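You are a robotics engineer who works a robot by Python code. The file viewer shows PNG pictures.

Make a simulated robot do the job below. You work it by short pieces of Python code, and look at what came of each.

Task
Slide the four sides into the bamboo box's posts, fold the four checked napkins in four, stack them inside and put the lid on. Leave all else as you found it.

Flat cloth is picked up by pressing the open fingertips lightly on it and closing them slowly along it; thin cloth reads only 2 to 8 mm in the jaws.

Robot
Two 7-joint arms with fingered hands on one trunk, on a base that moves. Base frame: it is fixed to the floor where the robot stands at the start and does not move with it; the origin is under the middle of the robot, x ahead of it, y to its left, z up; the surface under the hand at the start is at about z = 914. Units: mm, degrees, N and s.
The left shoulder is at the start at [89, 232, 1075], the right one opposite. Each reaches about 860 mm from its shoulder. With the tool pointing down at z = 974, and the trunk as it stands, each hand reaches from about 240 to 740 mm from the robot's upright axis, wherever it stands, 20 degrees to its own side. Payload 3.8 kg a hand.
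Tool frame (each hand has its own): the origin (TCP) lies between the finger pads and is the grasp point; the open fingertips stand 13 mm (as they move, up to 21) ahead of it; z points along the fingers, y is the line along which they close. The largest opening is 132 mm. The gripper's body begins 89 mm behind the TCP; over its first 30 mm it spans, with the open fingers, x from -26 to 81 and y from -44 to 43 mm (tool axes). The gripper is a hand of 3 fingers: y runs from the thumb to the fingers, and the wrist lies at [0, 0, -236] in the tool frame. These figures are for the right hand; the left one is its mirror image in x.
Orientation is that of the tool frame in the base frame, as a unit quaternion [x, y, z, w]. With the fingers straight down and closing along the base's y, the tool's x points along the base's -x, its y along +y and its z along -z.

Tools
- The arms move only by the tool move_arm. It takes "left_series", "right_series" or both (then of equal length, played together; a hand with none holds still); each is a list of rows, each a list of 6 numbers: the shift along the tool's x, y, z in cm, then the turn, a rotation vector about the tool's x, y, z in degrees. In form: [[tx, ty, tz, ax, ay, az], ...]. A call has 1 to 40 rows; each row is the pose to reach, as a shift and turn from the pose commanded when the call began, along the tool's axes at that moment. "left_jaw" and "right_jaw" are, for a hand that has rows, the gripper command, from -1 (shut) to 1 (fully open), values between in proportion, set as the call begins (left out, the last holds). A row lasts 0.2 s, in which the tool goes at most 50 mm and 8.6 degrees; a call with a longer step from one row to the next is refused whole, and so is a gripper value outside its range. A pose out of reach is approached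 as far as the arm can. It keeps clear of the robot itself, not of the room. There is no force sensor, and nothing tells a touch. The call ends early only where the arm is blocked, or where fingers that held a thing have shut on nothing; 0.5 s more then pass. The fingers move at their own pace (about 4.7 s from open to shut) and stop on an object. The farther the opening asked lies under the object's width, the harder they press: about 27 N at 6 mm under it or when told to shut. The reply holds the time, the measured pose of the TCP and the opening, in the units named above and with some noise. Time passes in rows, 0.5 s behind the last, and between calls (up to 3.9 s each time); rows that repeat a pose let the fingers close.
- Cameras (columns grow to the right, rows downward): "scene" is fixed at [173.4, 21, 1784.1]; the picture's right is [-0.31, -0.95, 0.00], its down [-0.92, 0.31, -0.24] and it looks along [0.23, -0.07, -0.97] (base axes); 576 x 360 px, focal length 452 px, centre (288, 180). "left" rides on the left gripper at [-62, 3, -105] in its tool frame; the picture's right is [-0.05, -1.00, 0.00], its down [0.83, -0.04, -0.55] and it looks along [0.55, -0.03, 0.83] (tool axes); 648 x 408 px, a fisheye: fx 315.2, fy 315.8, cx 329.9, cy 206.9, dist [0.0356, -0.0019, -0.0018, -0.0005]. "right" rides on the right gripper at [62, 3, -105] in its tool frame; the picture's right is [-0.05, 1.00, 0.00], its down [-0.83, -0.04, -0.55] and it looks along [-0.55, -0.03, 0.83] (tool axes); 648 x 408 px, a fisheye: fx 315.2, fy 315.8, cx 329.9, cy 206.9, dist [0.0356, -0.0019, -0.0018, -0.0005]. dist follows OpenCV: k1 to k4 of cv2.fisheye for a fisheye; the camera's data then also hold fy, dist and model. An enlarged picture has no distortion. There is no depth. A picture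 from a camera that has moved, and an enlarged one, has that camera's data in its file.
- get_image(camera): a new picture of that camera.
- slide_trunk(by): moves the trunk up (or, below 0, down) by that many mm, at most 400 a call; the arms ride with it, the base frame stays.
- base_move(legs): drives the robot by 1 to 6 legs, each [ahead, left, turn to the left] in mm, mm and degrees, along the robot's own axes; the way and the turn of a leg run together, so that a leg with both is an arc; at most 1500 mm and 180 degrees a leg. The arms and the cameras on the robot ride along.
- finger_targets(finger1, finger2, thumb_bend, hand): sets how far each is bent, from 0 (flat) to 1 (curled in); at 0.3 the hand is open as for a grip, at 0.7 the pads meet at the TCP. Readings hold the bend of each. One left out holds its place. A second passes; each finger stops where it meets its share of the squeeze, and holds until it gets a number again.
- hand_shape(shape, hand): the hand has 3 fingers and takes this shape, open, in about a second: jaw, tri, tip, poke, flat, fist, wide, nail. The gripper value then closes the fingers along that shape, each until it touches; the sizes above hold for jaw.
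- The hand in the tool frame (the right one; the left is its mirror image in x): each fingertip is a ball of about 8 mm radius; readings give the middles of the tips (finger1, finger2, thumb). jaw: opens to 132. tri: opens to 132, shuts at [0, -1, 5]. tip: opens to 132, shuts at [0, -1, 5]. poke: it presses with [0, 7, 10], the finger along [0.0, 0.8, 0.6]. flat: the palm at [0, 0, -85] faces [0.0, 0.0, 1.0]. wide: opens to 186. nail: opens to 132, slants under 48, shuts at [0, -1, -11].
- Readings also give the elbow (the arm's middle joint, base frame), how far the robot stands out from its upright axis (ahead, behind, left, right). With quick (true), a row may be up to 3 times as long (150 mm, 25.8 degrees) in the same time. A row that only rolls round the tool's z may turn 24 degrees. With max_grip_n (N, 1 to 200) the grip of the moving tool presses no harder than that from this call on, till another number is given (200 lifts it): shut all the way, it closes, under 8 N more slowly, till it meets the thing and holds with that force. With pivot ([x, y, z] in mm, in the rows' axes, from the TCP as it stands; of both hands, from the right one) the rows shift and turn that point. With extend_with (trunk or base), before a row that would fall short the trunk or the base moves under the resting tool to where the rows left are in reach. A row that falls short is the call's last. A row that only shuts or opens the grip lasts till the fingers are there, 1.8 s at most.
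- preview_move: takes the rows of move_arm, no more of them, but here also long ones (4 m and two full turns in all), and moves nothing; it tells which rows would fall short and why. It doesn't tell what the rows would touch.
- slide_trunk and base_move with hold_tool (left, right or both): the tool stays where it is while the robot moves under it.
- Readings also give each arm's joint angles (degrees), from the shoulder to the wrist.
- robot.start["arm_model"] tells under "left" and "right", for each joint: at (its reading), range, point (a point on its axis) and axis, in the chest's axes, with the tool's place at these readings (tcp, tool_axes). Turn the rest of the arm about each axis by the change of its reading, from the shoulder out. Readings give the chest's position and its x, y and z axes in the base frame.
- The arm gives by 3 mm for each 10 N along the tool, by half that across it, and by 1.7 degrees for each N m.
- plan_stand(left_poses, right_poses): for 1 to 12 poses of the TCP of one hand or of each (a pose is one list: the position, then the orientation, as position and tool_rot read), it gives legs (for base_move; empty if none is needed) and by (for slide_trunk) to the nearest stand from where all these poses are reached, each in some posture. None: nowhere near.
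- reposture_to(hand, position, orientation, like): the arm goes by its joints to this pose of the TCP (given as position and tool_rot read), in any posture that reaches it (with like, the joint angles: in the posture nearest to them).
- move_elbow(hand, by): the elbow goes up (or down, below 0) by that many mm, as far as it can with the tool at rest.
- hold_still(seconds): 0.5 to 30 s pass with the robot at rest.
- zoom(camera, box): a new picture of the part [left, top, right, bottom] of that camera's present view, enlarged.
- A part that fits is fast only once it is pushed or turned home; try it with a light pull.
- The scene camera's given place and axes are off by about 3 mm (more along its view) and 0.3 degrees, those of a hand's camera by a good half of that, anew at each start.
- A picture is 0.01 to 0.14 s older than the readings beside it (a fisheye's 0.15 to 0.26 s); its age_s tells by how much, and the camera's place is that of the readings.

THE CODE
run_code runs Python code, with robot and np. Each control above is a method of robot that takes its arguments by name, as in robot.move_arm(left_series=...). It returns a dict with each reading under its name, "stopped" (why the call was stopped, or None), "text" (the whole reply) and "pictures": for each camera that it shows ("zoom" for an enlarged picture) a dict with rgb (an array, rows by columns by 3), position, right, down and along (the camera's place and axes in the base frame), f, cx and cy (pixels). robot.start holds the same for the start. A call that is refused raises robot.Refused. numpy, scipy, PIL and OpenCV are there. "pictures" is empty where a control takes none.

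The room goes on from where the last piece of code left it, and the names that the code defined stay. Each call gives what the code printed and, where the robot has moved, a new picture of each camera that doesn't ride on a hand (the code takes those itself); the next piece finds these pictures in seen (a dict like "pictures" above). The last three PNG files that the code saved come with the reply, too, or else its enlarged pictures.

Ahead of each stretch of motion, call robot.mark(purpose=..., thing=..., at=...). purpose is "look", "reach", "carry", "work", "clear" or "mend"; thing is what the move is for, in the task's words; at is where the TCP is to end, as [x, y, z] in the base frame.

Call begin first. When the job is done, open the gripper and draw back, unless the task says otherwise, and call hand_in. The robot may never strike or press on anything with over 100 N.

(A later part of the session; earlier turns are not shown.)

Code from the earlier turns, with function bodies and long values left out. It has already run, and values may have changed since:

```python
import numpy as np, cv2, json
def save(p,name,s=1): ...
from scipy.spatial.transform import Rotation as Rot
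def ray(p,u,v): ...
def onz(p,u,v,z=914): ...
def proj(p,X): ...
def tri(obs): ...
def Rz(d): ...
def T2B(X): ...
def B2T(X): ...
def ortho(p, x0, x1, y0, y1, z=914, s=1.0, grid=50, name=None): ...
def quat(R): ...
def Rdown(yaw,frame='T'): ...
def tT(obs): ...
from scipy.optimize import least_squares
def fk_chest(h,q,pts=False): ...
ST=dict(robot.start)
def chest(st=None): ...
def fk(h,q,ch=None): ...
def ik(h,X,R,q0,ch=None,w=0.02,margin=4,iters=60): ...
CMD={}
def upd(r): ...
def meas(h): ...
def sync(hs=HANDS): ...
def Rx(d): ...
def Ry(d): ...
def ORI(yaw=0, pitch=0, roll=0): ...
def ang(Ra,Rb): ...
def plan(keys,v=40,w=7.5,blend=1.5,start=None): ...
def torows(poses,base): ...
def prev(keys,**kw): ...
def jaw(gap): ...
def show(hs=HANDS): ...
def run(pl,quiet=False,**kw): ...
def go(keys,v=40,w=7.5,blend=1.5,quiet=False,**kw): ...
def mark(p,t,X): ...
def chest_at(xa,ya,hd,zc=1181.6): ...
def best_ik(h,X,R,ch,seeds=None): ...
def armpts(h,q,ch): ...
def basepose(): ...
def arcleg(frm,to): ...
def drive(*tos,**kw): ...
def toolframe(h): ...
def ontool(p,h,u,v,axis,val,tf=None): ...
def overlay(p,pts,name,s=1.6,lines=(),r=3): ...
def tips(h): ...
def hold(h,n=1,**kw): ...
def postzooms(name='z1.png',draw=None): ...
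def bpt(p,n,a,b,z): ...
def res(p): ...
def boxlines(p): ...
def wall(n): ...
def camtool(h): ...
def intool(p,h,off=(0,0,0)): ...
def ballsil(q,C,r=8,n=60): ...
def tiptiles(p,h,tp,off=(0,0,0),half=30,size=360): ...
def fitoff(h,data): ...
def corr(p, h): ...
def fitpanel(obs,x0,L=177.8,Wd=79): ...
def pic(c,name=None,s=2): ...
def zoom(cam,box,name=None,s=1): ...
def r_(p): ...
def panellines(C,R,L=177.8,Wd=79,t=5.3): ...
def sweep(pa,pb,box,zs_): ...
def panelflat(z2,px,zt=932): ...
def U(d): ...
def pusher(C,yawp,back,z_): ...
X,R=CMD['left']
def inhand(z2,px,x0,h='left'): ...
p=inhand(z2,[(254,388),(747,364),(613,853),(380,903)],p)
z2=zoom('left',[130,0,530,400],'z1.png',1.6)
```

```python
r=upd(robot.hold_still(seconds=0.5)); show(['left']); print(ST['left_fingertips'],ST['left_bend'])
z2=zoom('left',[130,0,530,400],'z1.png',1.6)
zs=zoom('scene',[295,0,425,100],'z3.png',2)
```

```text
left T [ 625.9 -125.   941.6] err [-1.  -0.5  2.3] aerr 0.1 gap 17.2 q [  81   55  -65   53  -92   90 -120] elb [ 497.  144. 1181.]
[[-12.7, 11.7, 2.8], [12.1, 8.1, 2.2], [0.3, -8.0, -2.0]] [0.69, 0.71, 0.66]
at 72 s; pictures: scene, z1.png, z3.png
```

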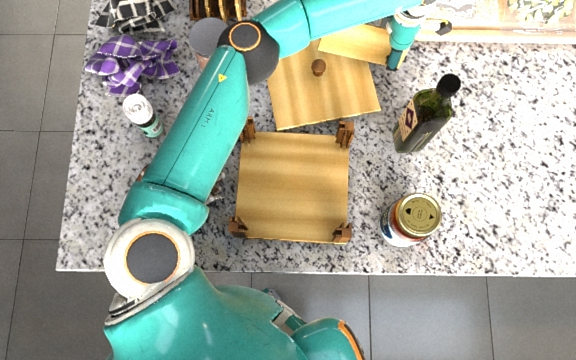

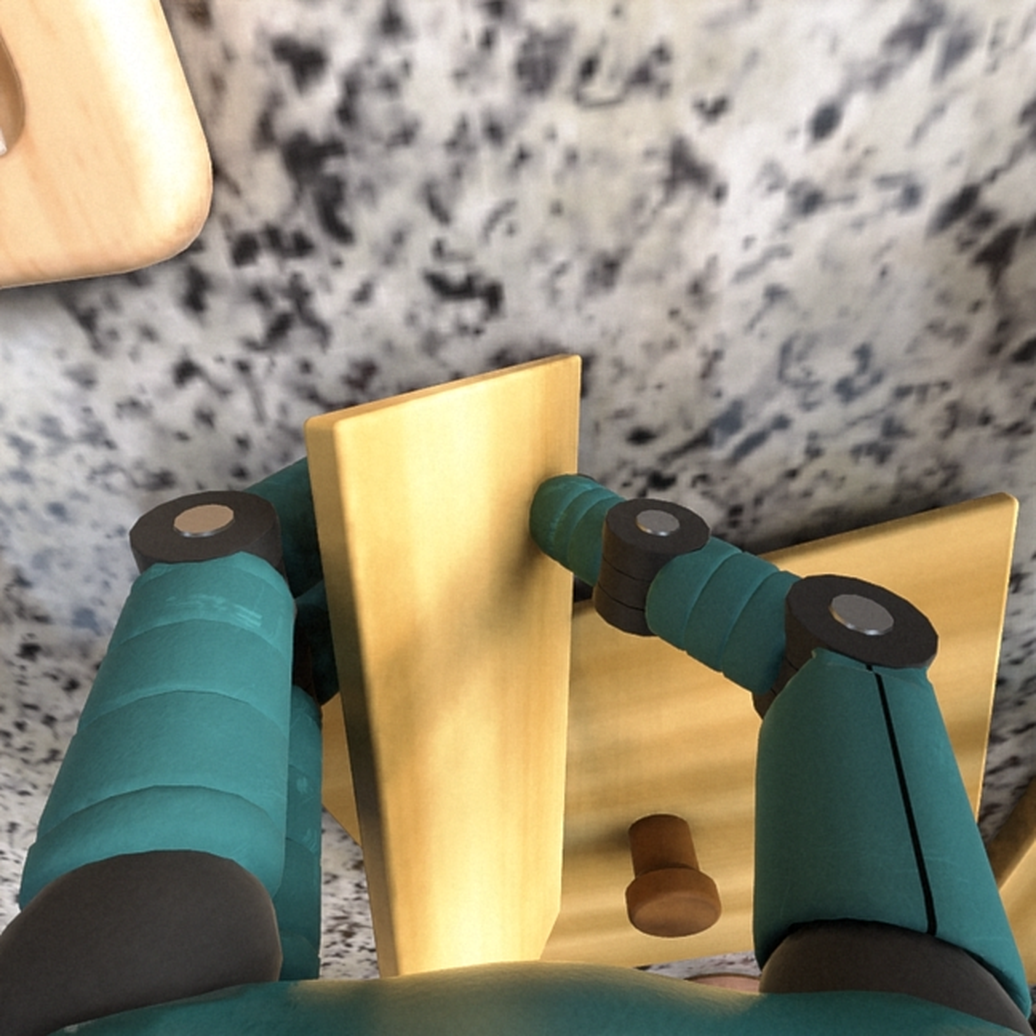

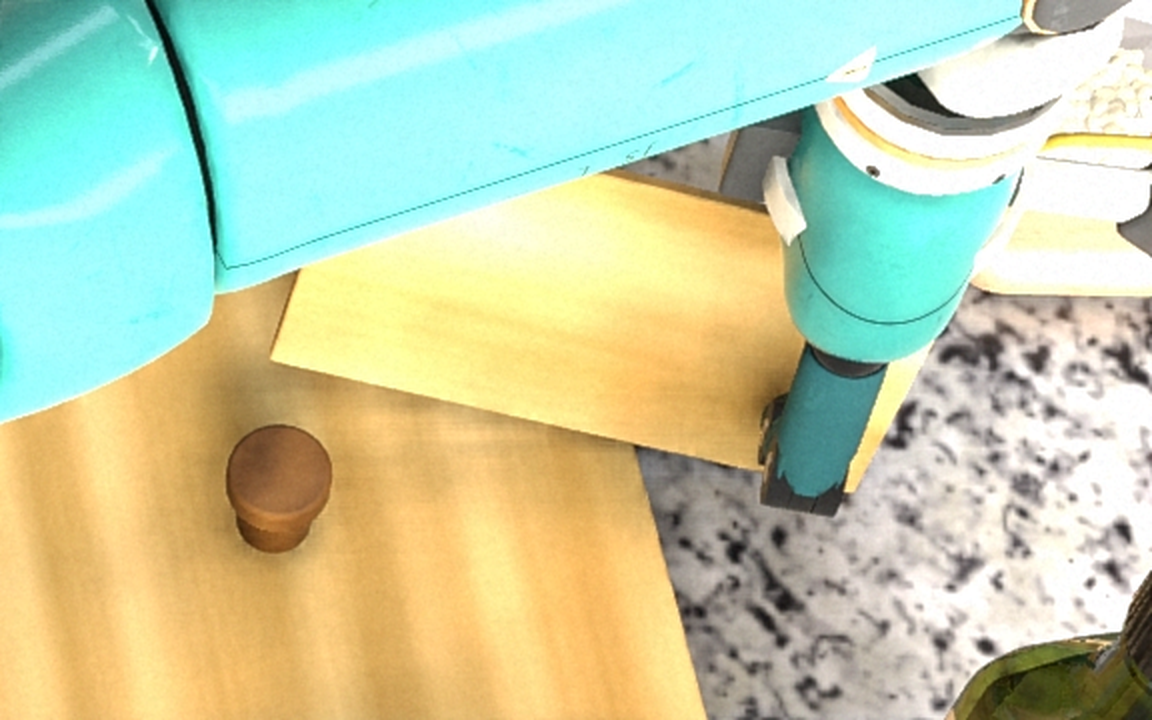

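```python
def r_(p):
    R=Rot.from_euler('ZYX',p[3:],degrees=True).as_matrix(); f=lambda a,b: proj(z2,T2B(p[:3]+R@np.array([a*88.5,b*39.7,0])))*1.6
    o=list(f(-1,-1)-(335,424))+list(f(-1,1)-(580,357))+list((f(1,1)-(559,915))*.5)
    a,b=f(-1,-1),f(0,-1); d=(b-a)/np.linalg.norm(b-a); q=np.array([397,975])-a; o.append(d[0]*q[1]-d[1]*q[0])
    return o
f=least_squares(r_,[650,-75,965,78,0,-65]); p=f.x; print(p,np.round(f.fun,1))
RP=Rot.from_euler('ZYX',p[3:6],degrees=True).as_matrix(); X,R=meas('left')
for a,b in[(-1,-1),(-1,1),(1,1),(1,-1)]:
    c=p[:3]+RP@np.array([a*88.5,b*39.7,0]); print(a,b,c,R.T@(c-X))
print('lid edge',[B2T(onz(z2,u/1.6,v/1.6,926.5)) for u,v in [(1018,498),(575,608)]],'knob',B2T(onz(z2,673/1.6,905/1.6,958)))
```

```text
[637.7 -71.4 970.9  82.4 -11.2 -65.1] [-0.2 -0.1  0.2  0.2 -0.7  0.1  0.4]
-1 -1 [ 641.9 -166.5  989.1] [-37.9  23.2 -47.6]
-1 1 [ 610.6 -148.3  918.5] [-25.7 -10.7  23.1]
1 1 [633.5  23.8 952.7] [147.7 -19.6 -10.9]
1 -1 [ 664.7    5.6 1023.4] [135.6  14.4 -81.7]
lid edge [array([ 511.4, -104.5,  926.5]), array([617.3, -84.5, 926.5])] knob [597.   10.6 958. ]
at 72 s; pictures: none, as the robot has not moved
```

```python
def r2(p):
    R=Rot.from_euler('ZYX',p[3:6],degrees=True).as_matrix(); off=np.array([p[6],p[7],0])
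    g=lambda a,b: proj(zs,T2B(p[:3]-off+R@np.array([a*88.5,b*39.7,0])))*2
    o=r_(p[:6])+list(g(1,1)-(272,360))+list((g(-1,1)-(850,492))*.5)
    a,b=g(-1,-1),g(1,-1); d=(b-a)/np.linalg.norm(b-a)
    for q in [(612,175),(760,211)]:
        q=np.array(q)-a; o.append((d[0]*q[1]-d[1]*q[0])*.5)
    return o+[(p[6]+3.3)*.7,(p[7]-3.1)*.7]
f=least_squares(r2,[*p,-3.3,3.1]); p=f.x; print(p,np.round(f.fun,1))
RP=Rot.from_euler('ZYX',p[3:6],degrees=True).as_matrix(); X,R=meas('left')
for a,b in[(-1,-1),(-1,1),(1,1),(1,-1)]:
    c=p[:3]+RP@np.array([a*88.5,b*39.7,0]); print(a,b,c,R.T@(c-X))
overlay(zs,[],'z3.png',2,lines=panellines(p[:3]-[p[6],p[7],0],RP)); overlay(z2,[],'z2.png',lines=panellines(p[:3],RP));
```

```text
[637.6 -71.  970.1  82.6 -11.2 -64.7  -1.7   4.1] [-0.8 -0.3  0.3  0.7  0.  -0.7  1.2 -1.1 -1.3  2.3  1.2  0.3  0.5  1.1
  0.7]
-1 -1 [ 642.3 -166.2  988.1] [-37.5  23.6 -46.6]
-1 1 [ 610.5 -147.9  917.7] [-25.4 -10.9  23.9]
1 1 [633.   24.2 952.1] [148.  -20.2 -10.3]
1 -1 [ 664.8    6.  1022.5] [135.9  14.3 -80.8]
at 72 s; pictures: z3.png, z2.png
```

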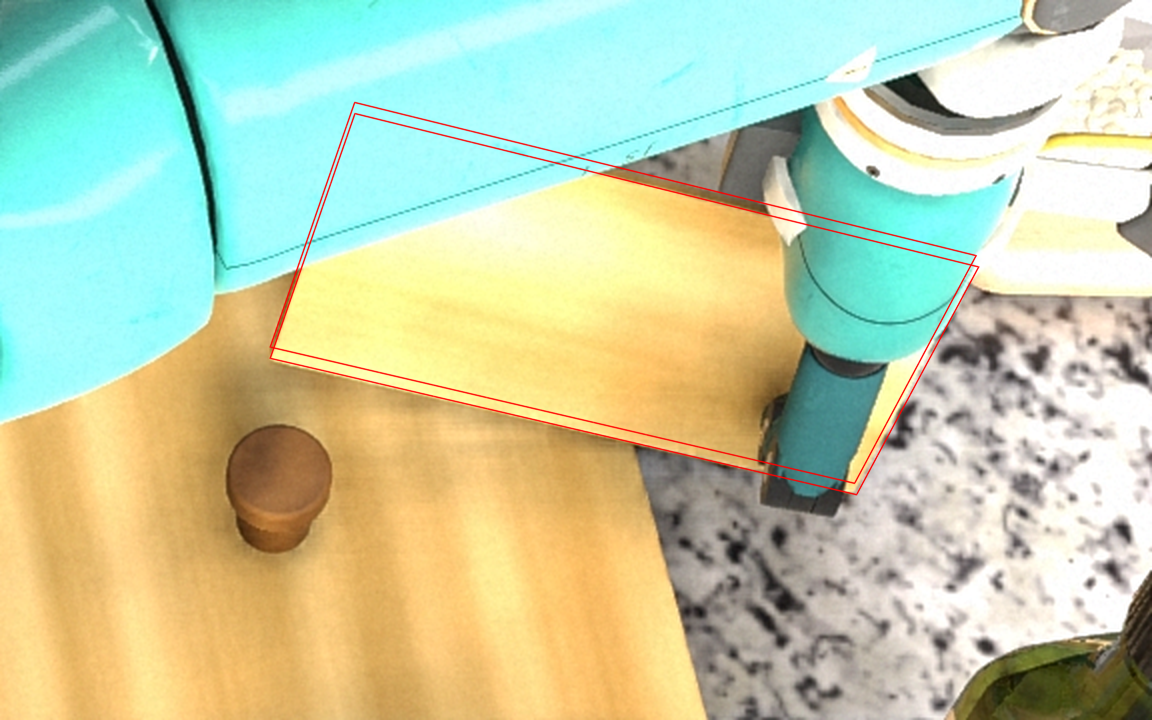

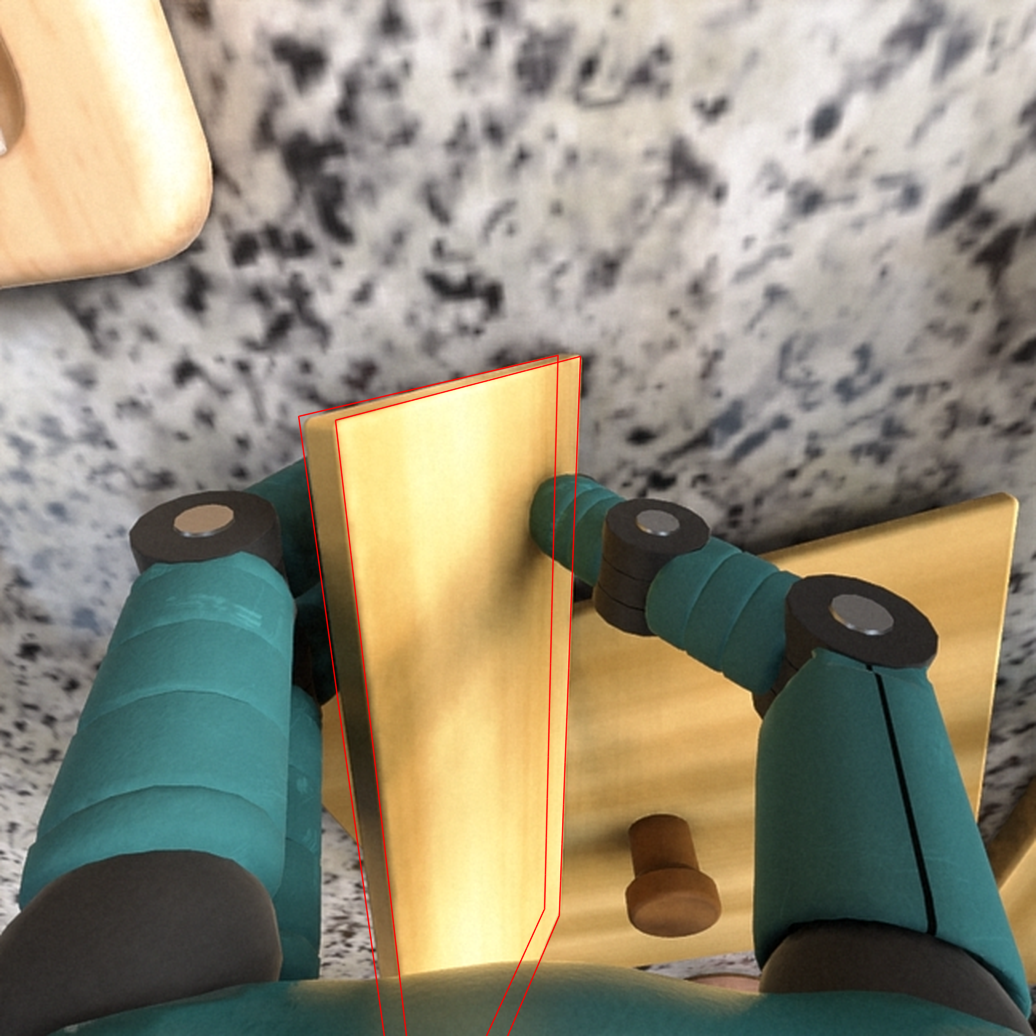

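```python
X,R=meas('left'); Rin=R.T@RP; Cin=R.T@(p[:3]-X)
RPt=Rot.from_euler('ZYX',[82,0,p[5]],degrees=True).as_matrix()
low=min((RPt@np.array([0,39.7,c]))[2] for c in (0,-5.3))
Ct=np.array([655,-25,926.5+1.5-low]); Rt=RPt@Rin.T; Xt=Ct-Rt@Cin; print(Xt,Rt[:,2])
Xc,Rc_=CMD['left']
go([dict(left=(Xc+[0,0,14],None),v=6),dict(left=(Xt+[0,0,4],Rt),v=10,w=2.5),dict(left=(Xt,Rt),v=4)])
print(ST['left_fingertips'])
z2=zoom('left',[130,0,530,400]); overlay(z2,[],'z2.png',lines=panellines(Ct,RPt));
zs=zoom('scene',[285,0,415,100]); overlay(zs,[],'z3.png',2,lines=panellines(Ct-[p[6],p[7],0],RPt));
```

```text
[642.  -83.3 948.9] [-0.  -0.2 -1. ]
left T [641.9 -84.7 951.7] err [-0.1 -1.4  2.8] aerr 0.1 gap 12.6 q [  72   69  -59   69  -86   80 -122] elb [ 518.  230. 1183.]
[[-11.8, 9.0, 3.9], [11.6, 8.1, 2.8], [-0.4, -8.4, -0.1]]
at 74 s; pictures: scene, z2.png, z3.png
```

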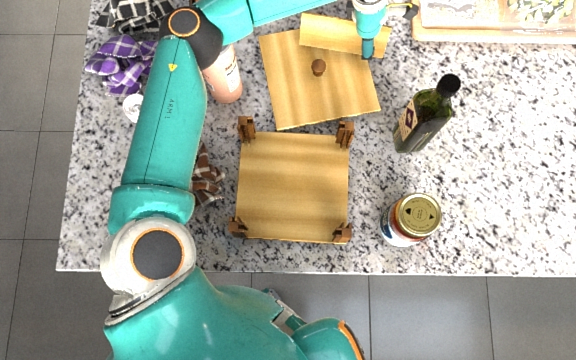

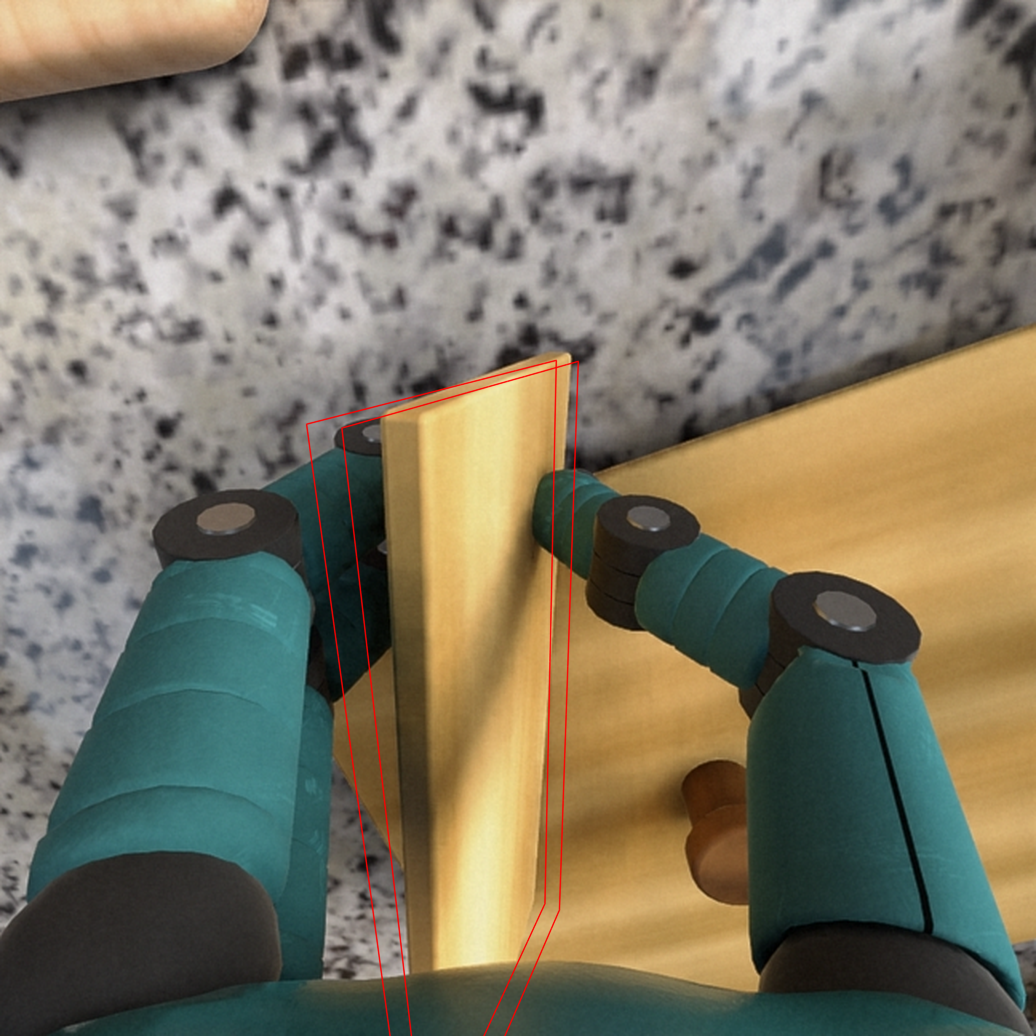

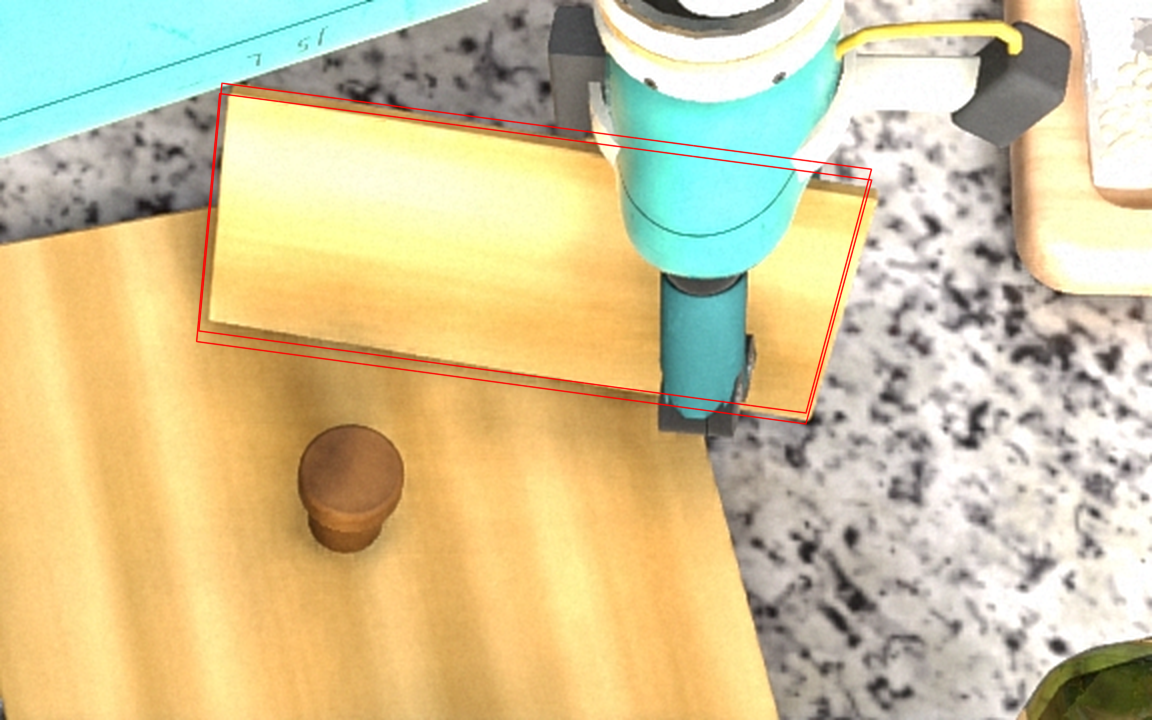

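```python
def r2(p):
    R=Rot.from_euler('ZYX',p[3:6],degrees=True).as_matrix(); off=np.array([p[6],p[7],0])
    f=lambda a,b: proj(z2,T2B(p[:3]+R@np.array([a*88.5,b*39.7,0])))*1.6
    g=lambda a,b: proj(zs,T2B(p[:3]-off+R@np.array([a*88.5,b*39.7,0])))*2
    o=list(f(-1,-1)-(421,414))+list(f(-1,1)-(570,355))+list((f(1,1)-(534,905))*.3)
    a,b=f(-1,-1),f(0,-1); d=(b-a)/np.linalg.norm(b-a); q=np.array([433,968])-a; o.append(d[0]*q[1]-d[1]*q[0])
    o+=list(g(1,1)-(209,320))+list(g(-1,1)-(808,422))+list(g(1,-1)-(229,97))+list(g(-1,-1)-(877,198))
    return o+[(p[6]+2)*.7,(p[7]-4)*.7]
f=least_squares(r2,[*Ct,82,0,-74,-2,4]); p=f.x; print(p,np.round(f.fun,1))
RP=Rot.from_euler('ZYX',p[3:6],degrees=True).as_matrix()
B0,B1=[p[:3]+RP@np.array([a*88.5,39.7,-2.65]) for a in(-1,1)]; print(B0,B1)
BC=(B0+B1)/2; PY=p[3]
X,R=meas('left')
Xg=np.array([BC[0],BC[1],926.5+79-30+4.5]); Rg=ORI(PY-180,0); print(X,Xg)
pl=prev([dict(left=(X,R),n=2.5),dict(left=(Xg,Rg),v=8)])
```

```text
[654.  -26.8 965.3  79.9   0.2 -73.   -3.3   4.5] [-1.9  0.6  1.5 -0.6  0.5 -2.7  1.7 -1.  -0.6  0.8 -1.9  0.1 -1.4  0.
  4.  -0.9  0.4]
[ 629.5 -112.4  926.9] [660.6  61.8 926.4]
[641.9 -84.7 951.7] [645.  -25.3 980. ]
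13 rows: every row is in reach
at 74 s; pictures: scene
```

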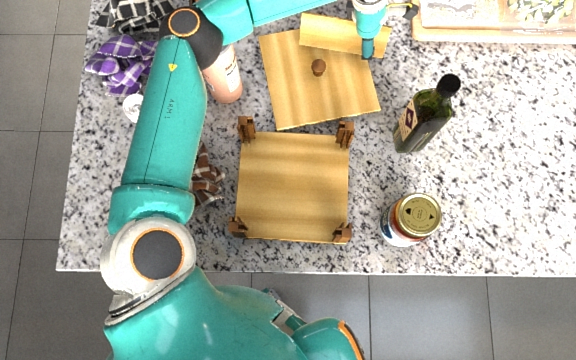

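```python
run(pl,left_jaw=jaw(13))
print(ST['left_fingertips'])
z2=zoom('left',[130,0,530,400],'z2.png',1.6); zs=zoom('scene',[285,0,415,100],'z3.png',2)
```

```text
left T [644.7 -25.2 980. ] err [-0.3  0.2  0. ] aerr 0.4 gap 13.2 q [  75   74  -61   73  -88   92 -120] elb [ 519.  247. 1206.]
[[-12.2, 9.6, 5.2], [12.0, 8.6, 3.6], [0.1, -8.5, 0.5]]
at 77 s; pictures: scene, z2.png, z3.png
```

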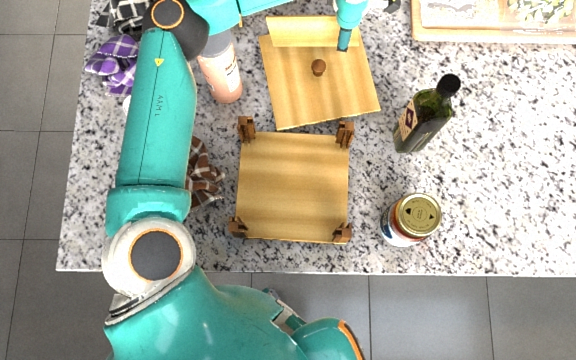

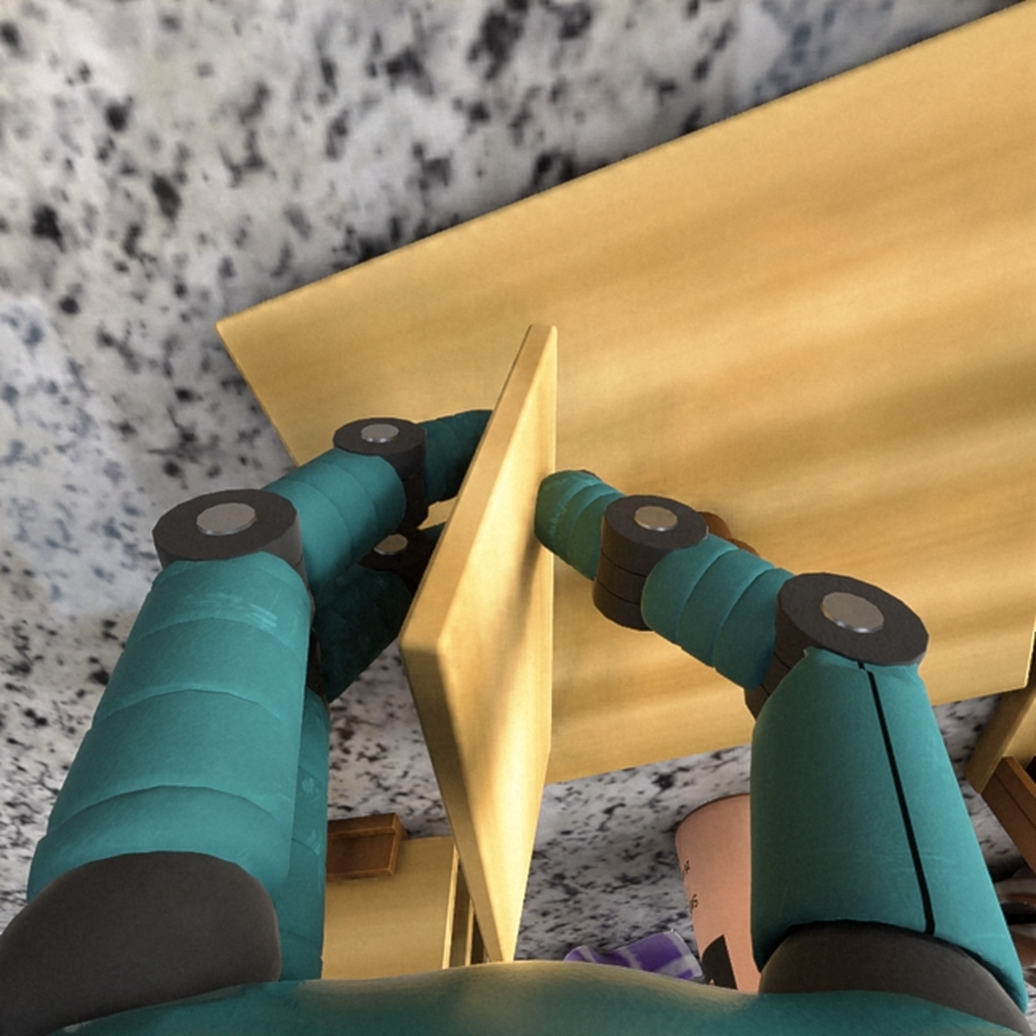

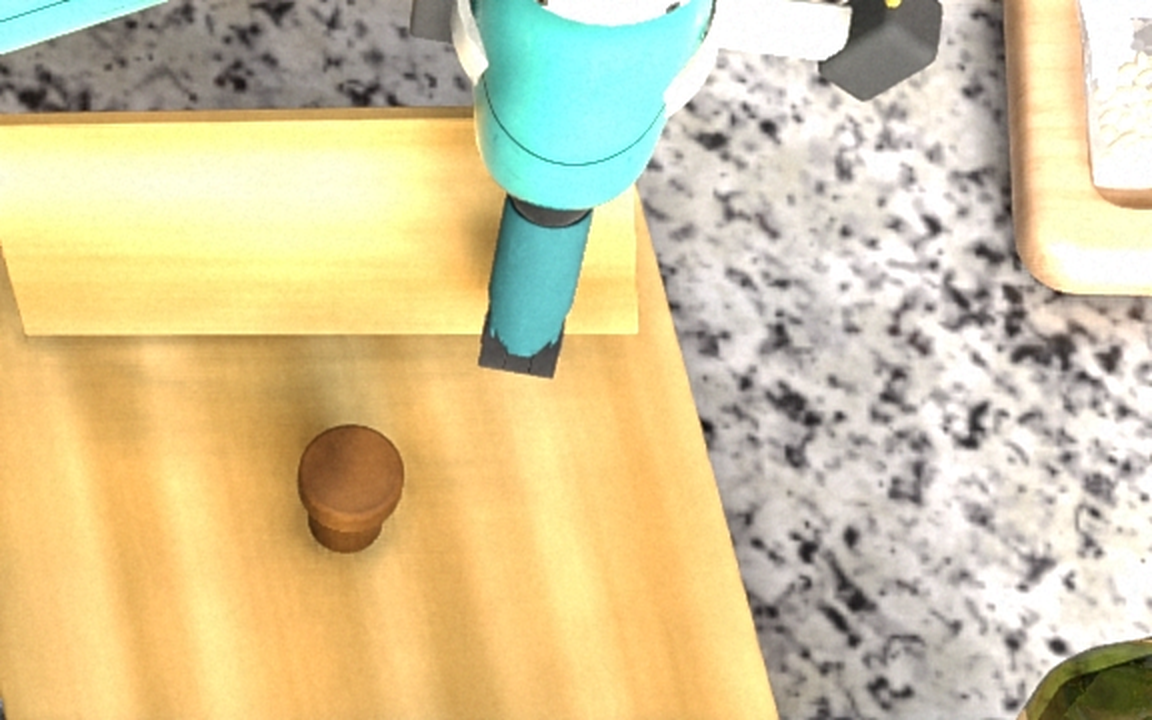

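```python
zs=zoom('scene',[250,0,400,100],'z3.png',2)
def r2(p):
    R=Rot.from_euler('ZYX',p[3:6],degrees=True).as_matrix()
    f=lambda a,b: proj(z2,T2B(p[:3]+R@np.array([a*88.5,b*39.7,0])))*1.6
    o=list(f(-1,-1)-(437,646))+list(f(-1,1)-(556,327))+list((f(1,1)-(550,750))*.3)
    a,b=f(-1,-1),f(0,-1); d=(b-a)/np.linalg.norm(b-a); q=np.array([508,958])-a; o.append(d[0]*q[1]-d[1]*q[0])
    return o
f=least_squares(r2,[655,30,980,80,15,-73]); p=f.x; print(p,np.round(f.fun,1))
RP=Rot.from_euler('ZYX',p[3:6],degrees=True).as_matrix(); X,R=meas('left')
for a,b in[(-1,-1),(-1,1),(1,1),(1,-1)]:
    c=p[:3]+RP@np.array([a*88.5,b*39.7,0]); print(a,b,c,R.T@(c-X))
overlay(zs,[],'z3.png',2,lines=panellines(p[:3]-[-3,4,0],RP)); overlay(z2,[],'z2.png',lines=panellines(p[:3],RP));
```

```text
[651.   35.8 985.5  85.1  10.6 -77.6] [ 0.1  0.  -0.2 -0.   1.5 -0.4 -0.4]
-1 -1 [ 652.8  -44.5 1039.9] [-17.8  11.3 -59.9]
-1 1 [634.5 -57.2 963.7] [-33.3  -4.2  16.4]
1 1 [649.3 116.1 931.1] [139.9 -20.9  48.5]
1 -1 [ 667.5  128.9 1007.3] [155.5  -5.4 -27.8]
at 77 s; pictures: z3.png, z2.png
```

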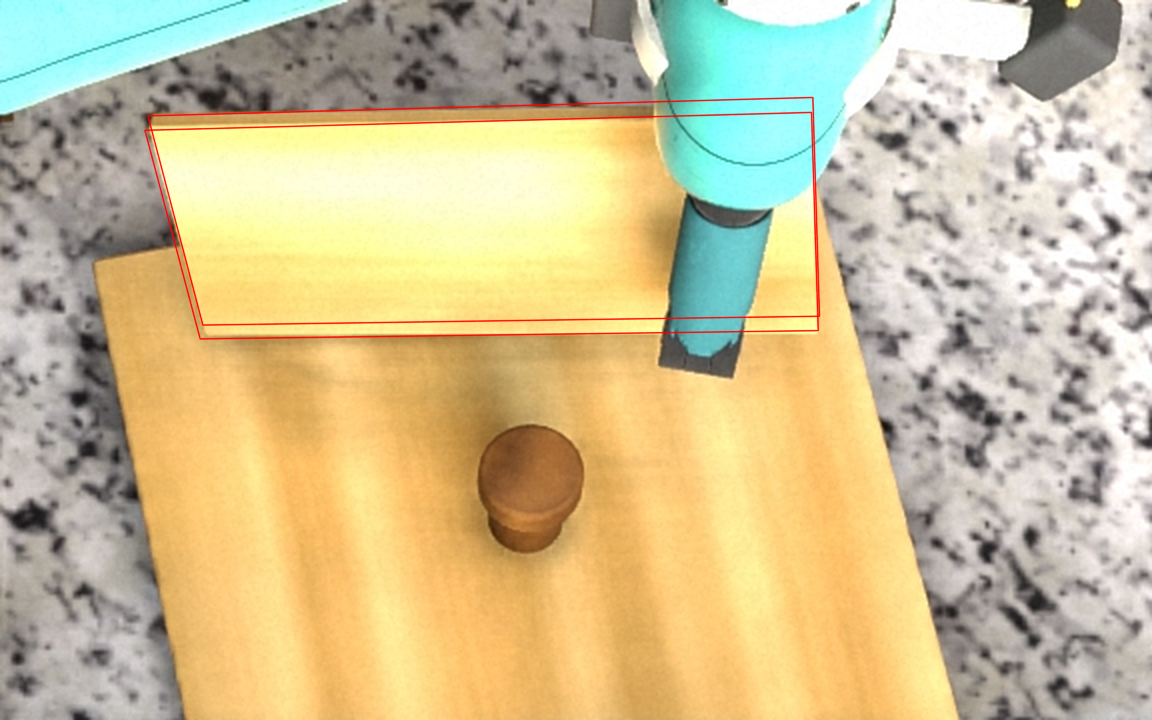

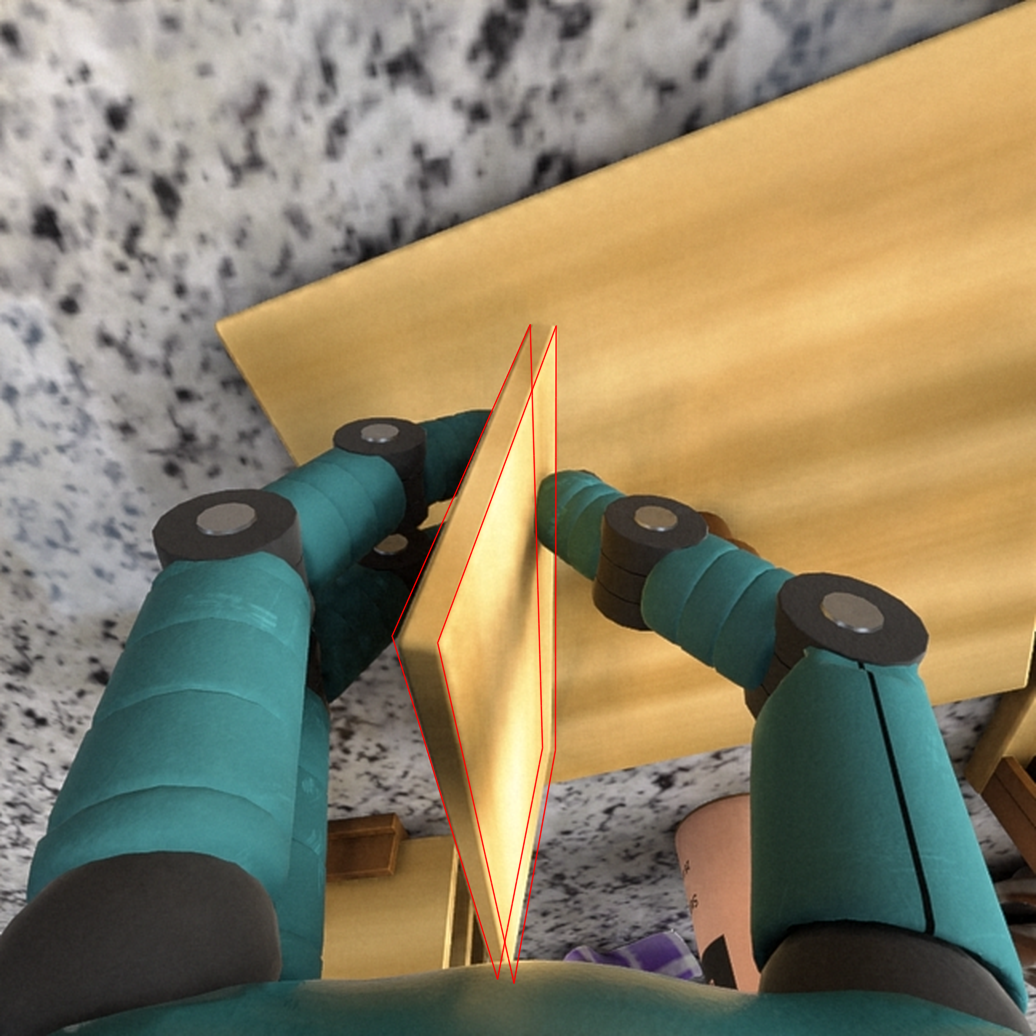

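```python
X,R=CMD['left']; PY=85
X1=np.array([X[0]-2,X[1]-25,950.5])
go([dict(left=(X1,ORI(PY-4-180,0)),v=8)],left_jaw=-1,max_grip_n=12)
ul=U(PY); Xg=X1+59*ul+[-1,0,0]; Xg[2]=978
X,R=CMD['left']
go([dict(left=(X,R),n=3),dict(left=(X+[0,8,14],R),v=8),dict(left=(Xg,ORI(PY-180,0)),v=10)],left_jaw=jaw(24))
print(ST['left_fingertips'])
z2=zoom('left',[130,0,530,400],'z2.png',1.6); zs=zoom('scene',[250,0,400,100],'z3.png',2)
```

```text
left T [642.6 -50.3 951.9] err [-0.4  0.   1.4] aerr 0.3 gap 9.0 q [  75   68  -62   68  -90   90 -119] elb [ 518.  220. 1191.]
left T [647.1   8.1 977.5] err [-0.1 -0.4 -0.5] aerr 0.2 gap 24.6 q [  72   79  -60   78  -86   90 -115] elb [ 519.  280. 1211.]
[[-11.9, 20.4, 4.5], [12.0, 20.5, 5.3], [0.3, -21.4, 4.0]]
at 83 s; pictures: scene, z2.png, z3.png
```

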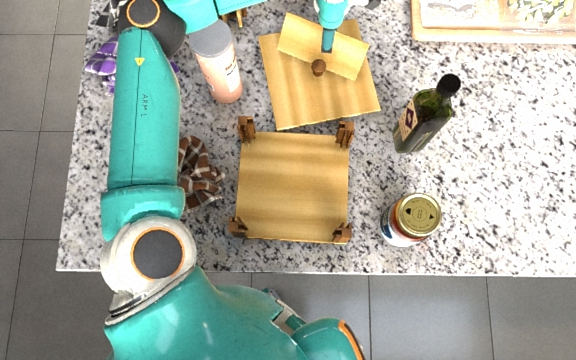

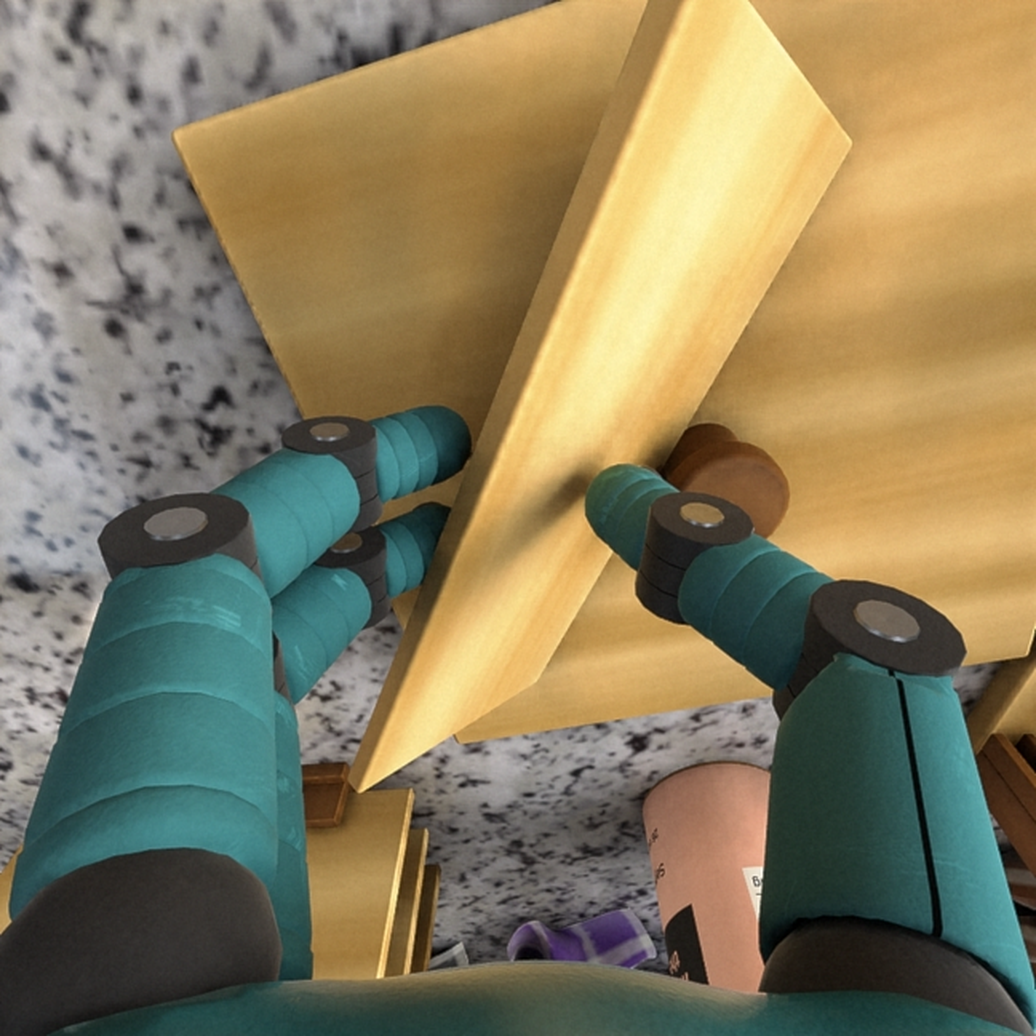

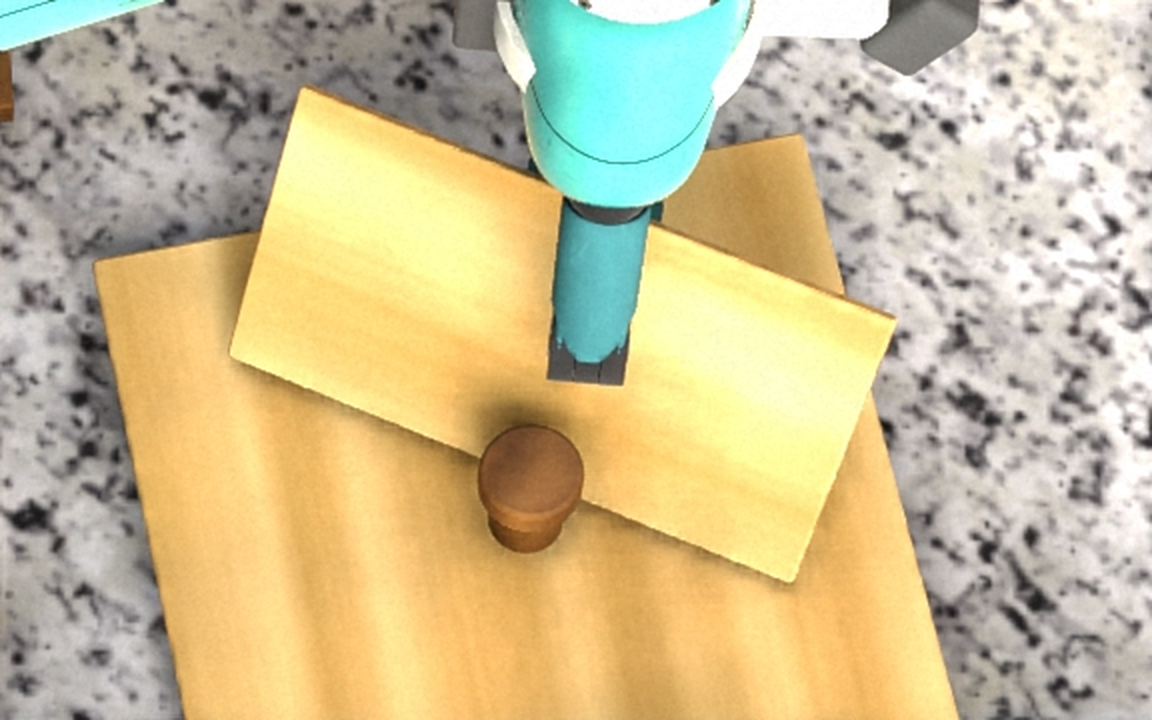

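```python
def r2(p):
    R=Rot.from_euler('ZYX',p[3:6],degrees=True).as_matrix(); off=np.array([p[6],p[7],0])
    f=lambda a,b: proj(z2,T2B(p[:3]+R@np.array([a*88.5,b*39.7,0])))*1.6
    g=lambda a,b: proj(zs,T2B(p[:3]-off+R@np.array([a*88.5,b*39.7,0])))*2
    o=list(f(1,-1)-(361,792))+list(f(1,1)-(541,677))+list(f(-1,1)-(851,144))
    o+=list(g(1,1)-(231,354))+list(g(-1,1)-(795,581))+list(g(1,-1)-(303,92))+list(g(-1,-1)-(895,321))
    return o+[(p[6]+3)*.7,(p[7]-4)*.7]
f=least_squares(r2,[640,0,960,67,0,-55,-3,4]); p=f.x; print(p,np.round(f.fun,1))
RP=Rot.from_euler('ZYX',p[3:6],degrees=True).as_matrix(); X,R=meas('left')
B0,B1=[p[:3]+RP@np.array([a*88.5,39.7,-2.65]) for a in(-1,1)]; BC=(B0+B1)/2; print(B0,B1,BC)
for t in tips('left'): print(RP.T@(t-p[:3]))
print('knob',B2T(onz(z2,735/1.6,488/1.6,958)))
```

```text
[633.7  17.6 958.3  66.5   0.5 -48.7  -3.6   5.3] [ 2.2 -0.7 -3.4  0.6  0.1 -0.3 -0.7  2.8 -0.5  1.3 -1.3 -3.4  2.2 -0.6
 -0.4  0.9]
[576.1 -54.1 927.5] [646.7 108.2 926. ] [611.4  27.1 926.7]
[ -8.4 -36.9 -19.7]
[ 14.3 -31.5 -14.6]
[-10.   -8.5  13.2]
knob [596.7  14.9 958. ]
at 83 s; pictures: none, as the robot has not moved
```

```python
PY=66.5; n_=U(PY-90); Xg=BC+11.5*n_; Xg[2]=978
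X,R=CMD['left']
go([dict(left=(X+(Xg-X)*0.35+[0,0,-2],ORI(PY+4-180,0)),v=5,w=5),dict(left=(Xg,ORI(PY-180,0)),v=6)],left_jaw=jaw(16))
print(ST['left_fingertips'])
z2=zoom('left',[130,0,530,400],'z2.png',1.6); zs=zoom('scene',[250,0,400,100],'z3.png',2)
```

```text
left T [621.7  21.9 977.8] err [-0.3 -0.6 -0.2] aerr 0.3 gap 15.2 q [  70   83  -59   87  -85   89 -128] elb [ 517.  302. 1216.]
[[-12.0, 16.0, 5.1], [11.7, 16.1, 5.1], [0.3, -17.7, 4.4]]
at 85 s; pictures: scene, z2.png, z3.png
```

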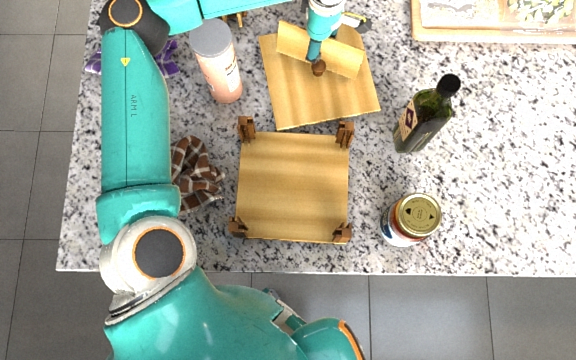

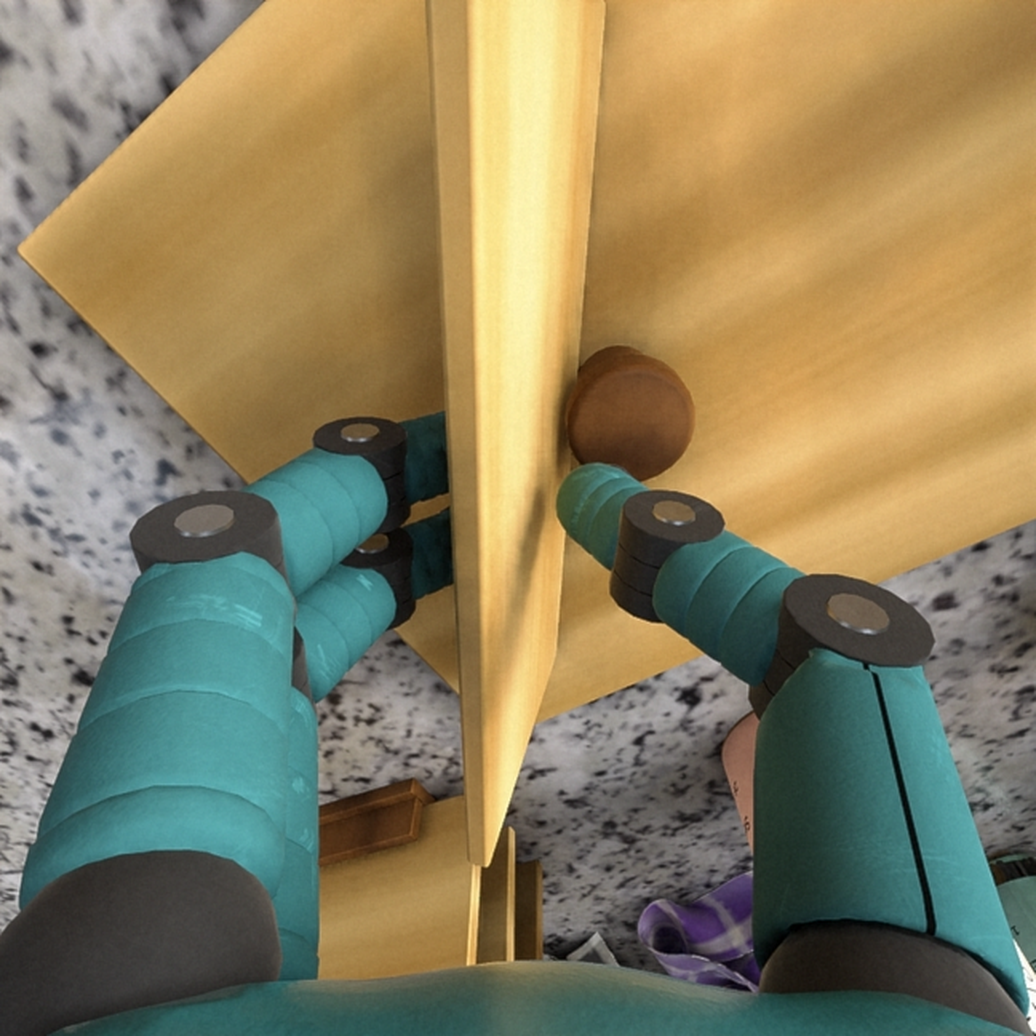

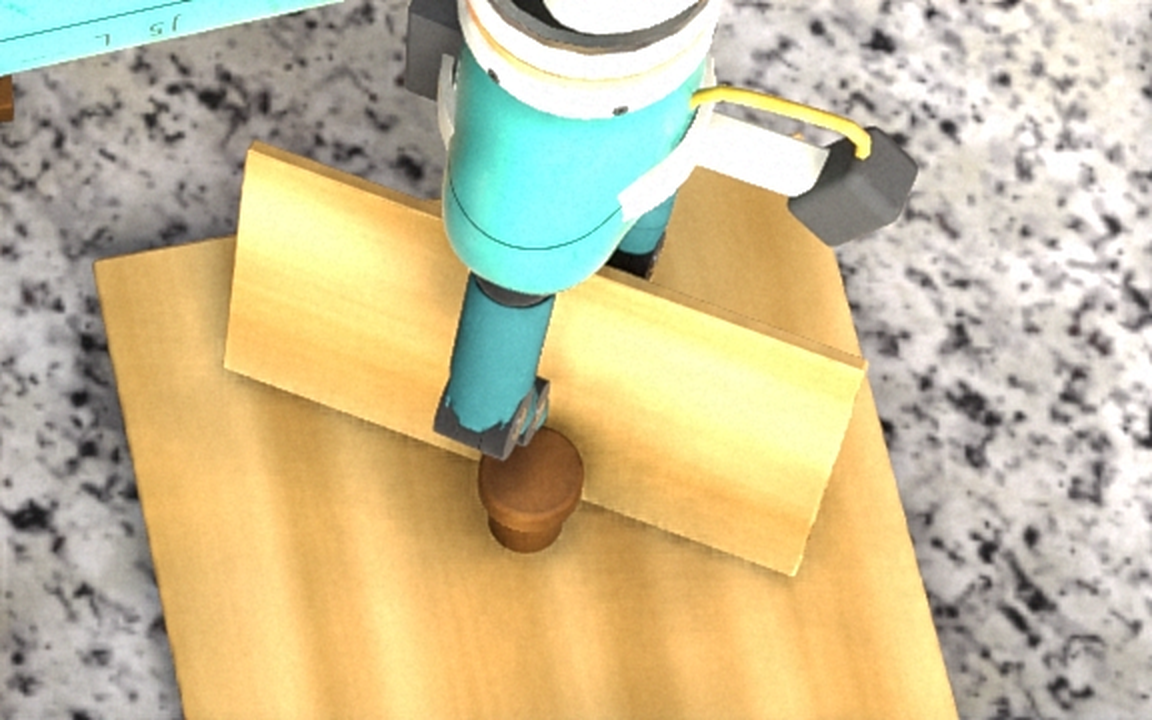

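```python
hold('left',1,left_jaw=-1,max_grip_n=12)
print(ST['left_fingertips'])
X,R=CMD['left']
go([dict(left=(X+4*n_+[0,0,15],None),v=6),dict(left=(X+4*n_+[0,0,42],None),v=12)])
print(ST['left_fingertips'])
z2=zoom('left',[130,0,530,400],'z2.png',1.6); zs=zoom('scene',[250,0,400,100],'z3.png',2)
```

```text
left T [621.7  22.1 977.8] err [-0.2 -0.4 -0.2] aerr 0.3 gap 3.2 q [  70   83  -59   87  -85   89 -128] elb [ 517.  302. 1216.]
[[-11.6, 7.9, 4.6], [11.5, 8.6, 5.4], [0.0, -9.2, 3.9]]
left T [ 625.2   20.2 1020.1] err [-0.4 -0.7  0.1] aerr 0.3 gap 3.4 q [  75   84  -60   84  -83   94 -130] elb [ 516.  298. 1233.]
[[-11.6, 7.9, 4.6], [11.5, 8.6, 5.4], [0.1, -9.1, 3.3]]
at 88 s; pictures: scene, z2.png, z3.png
```

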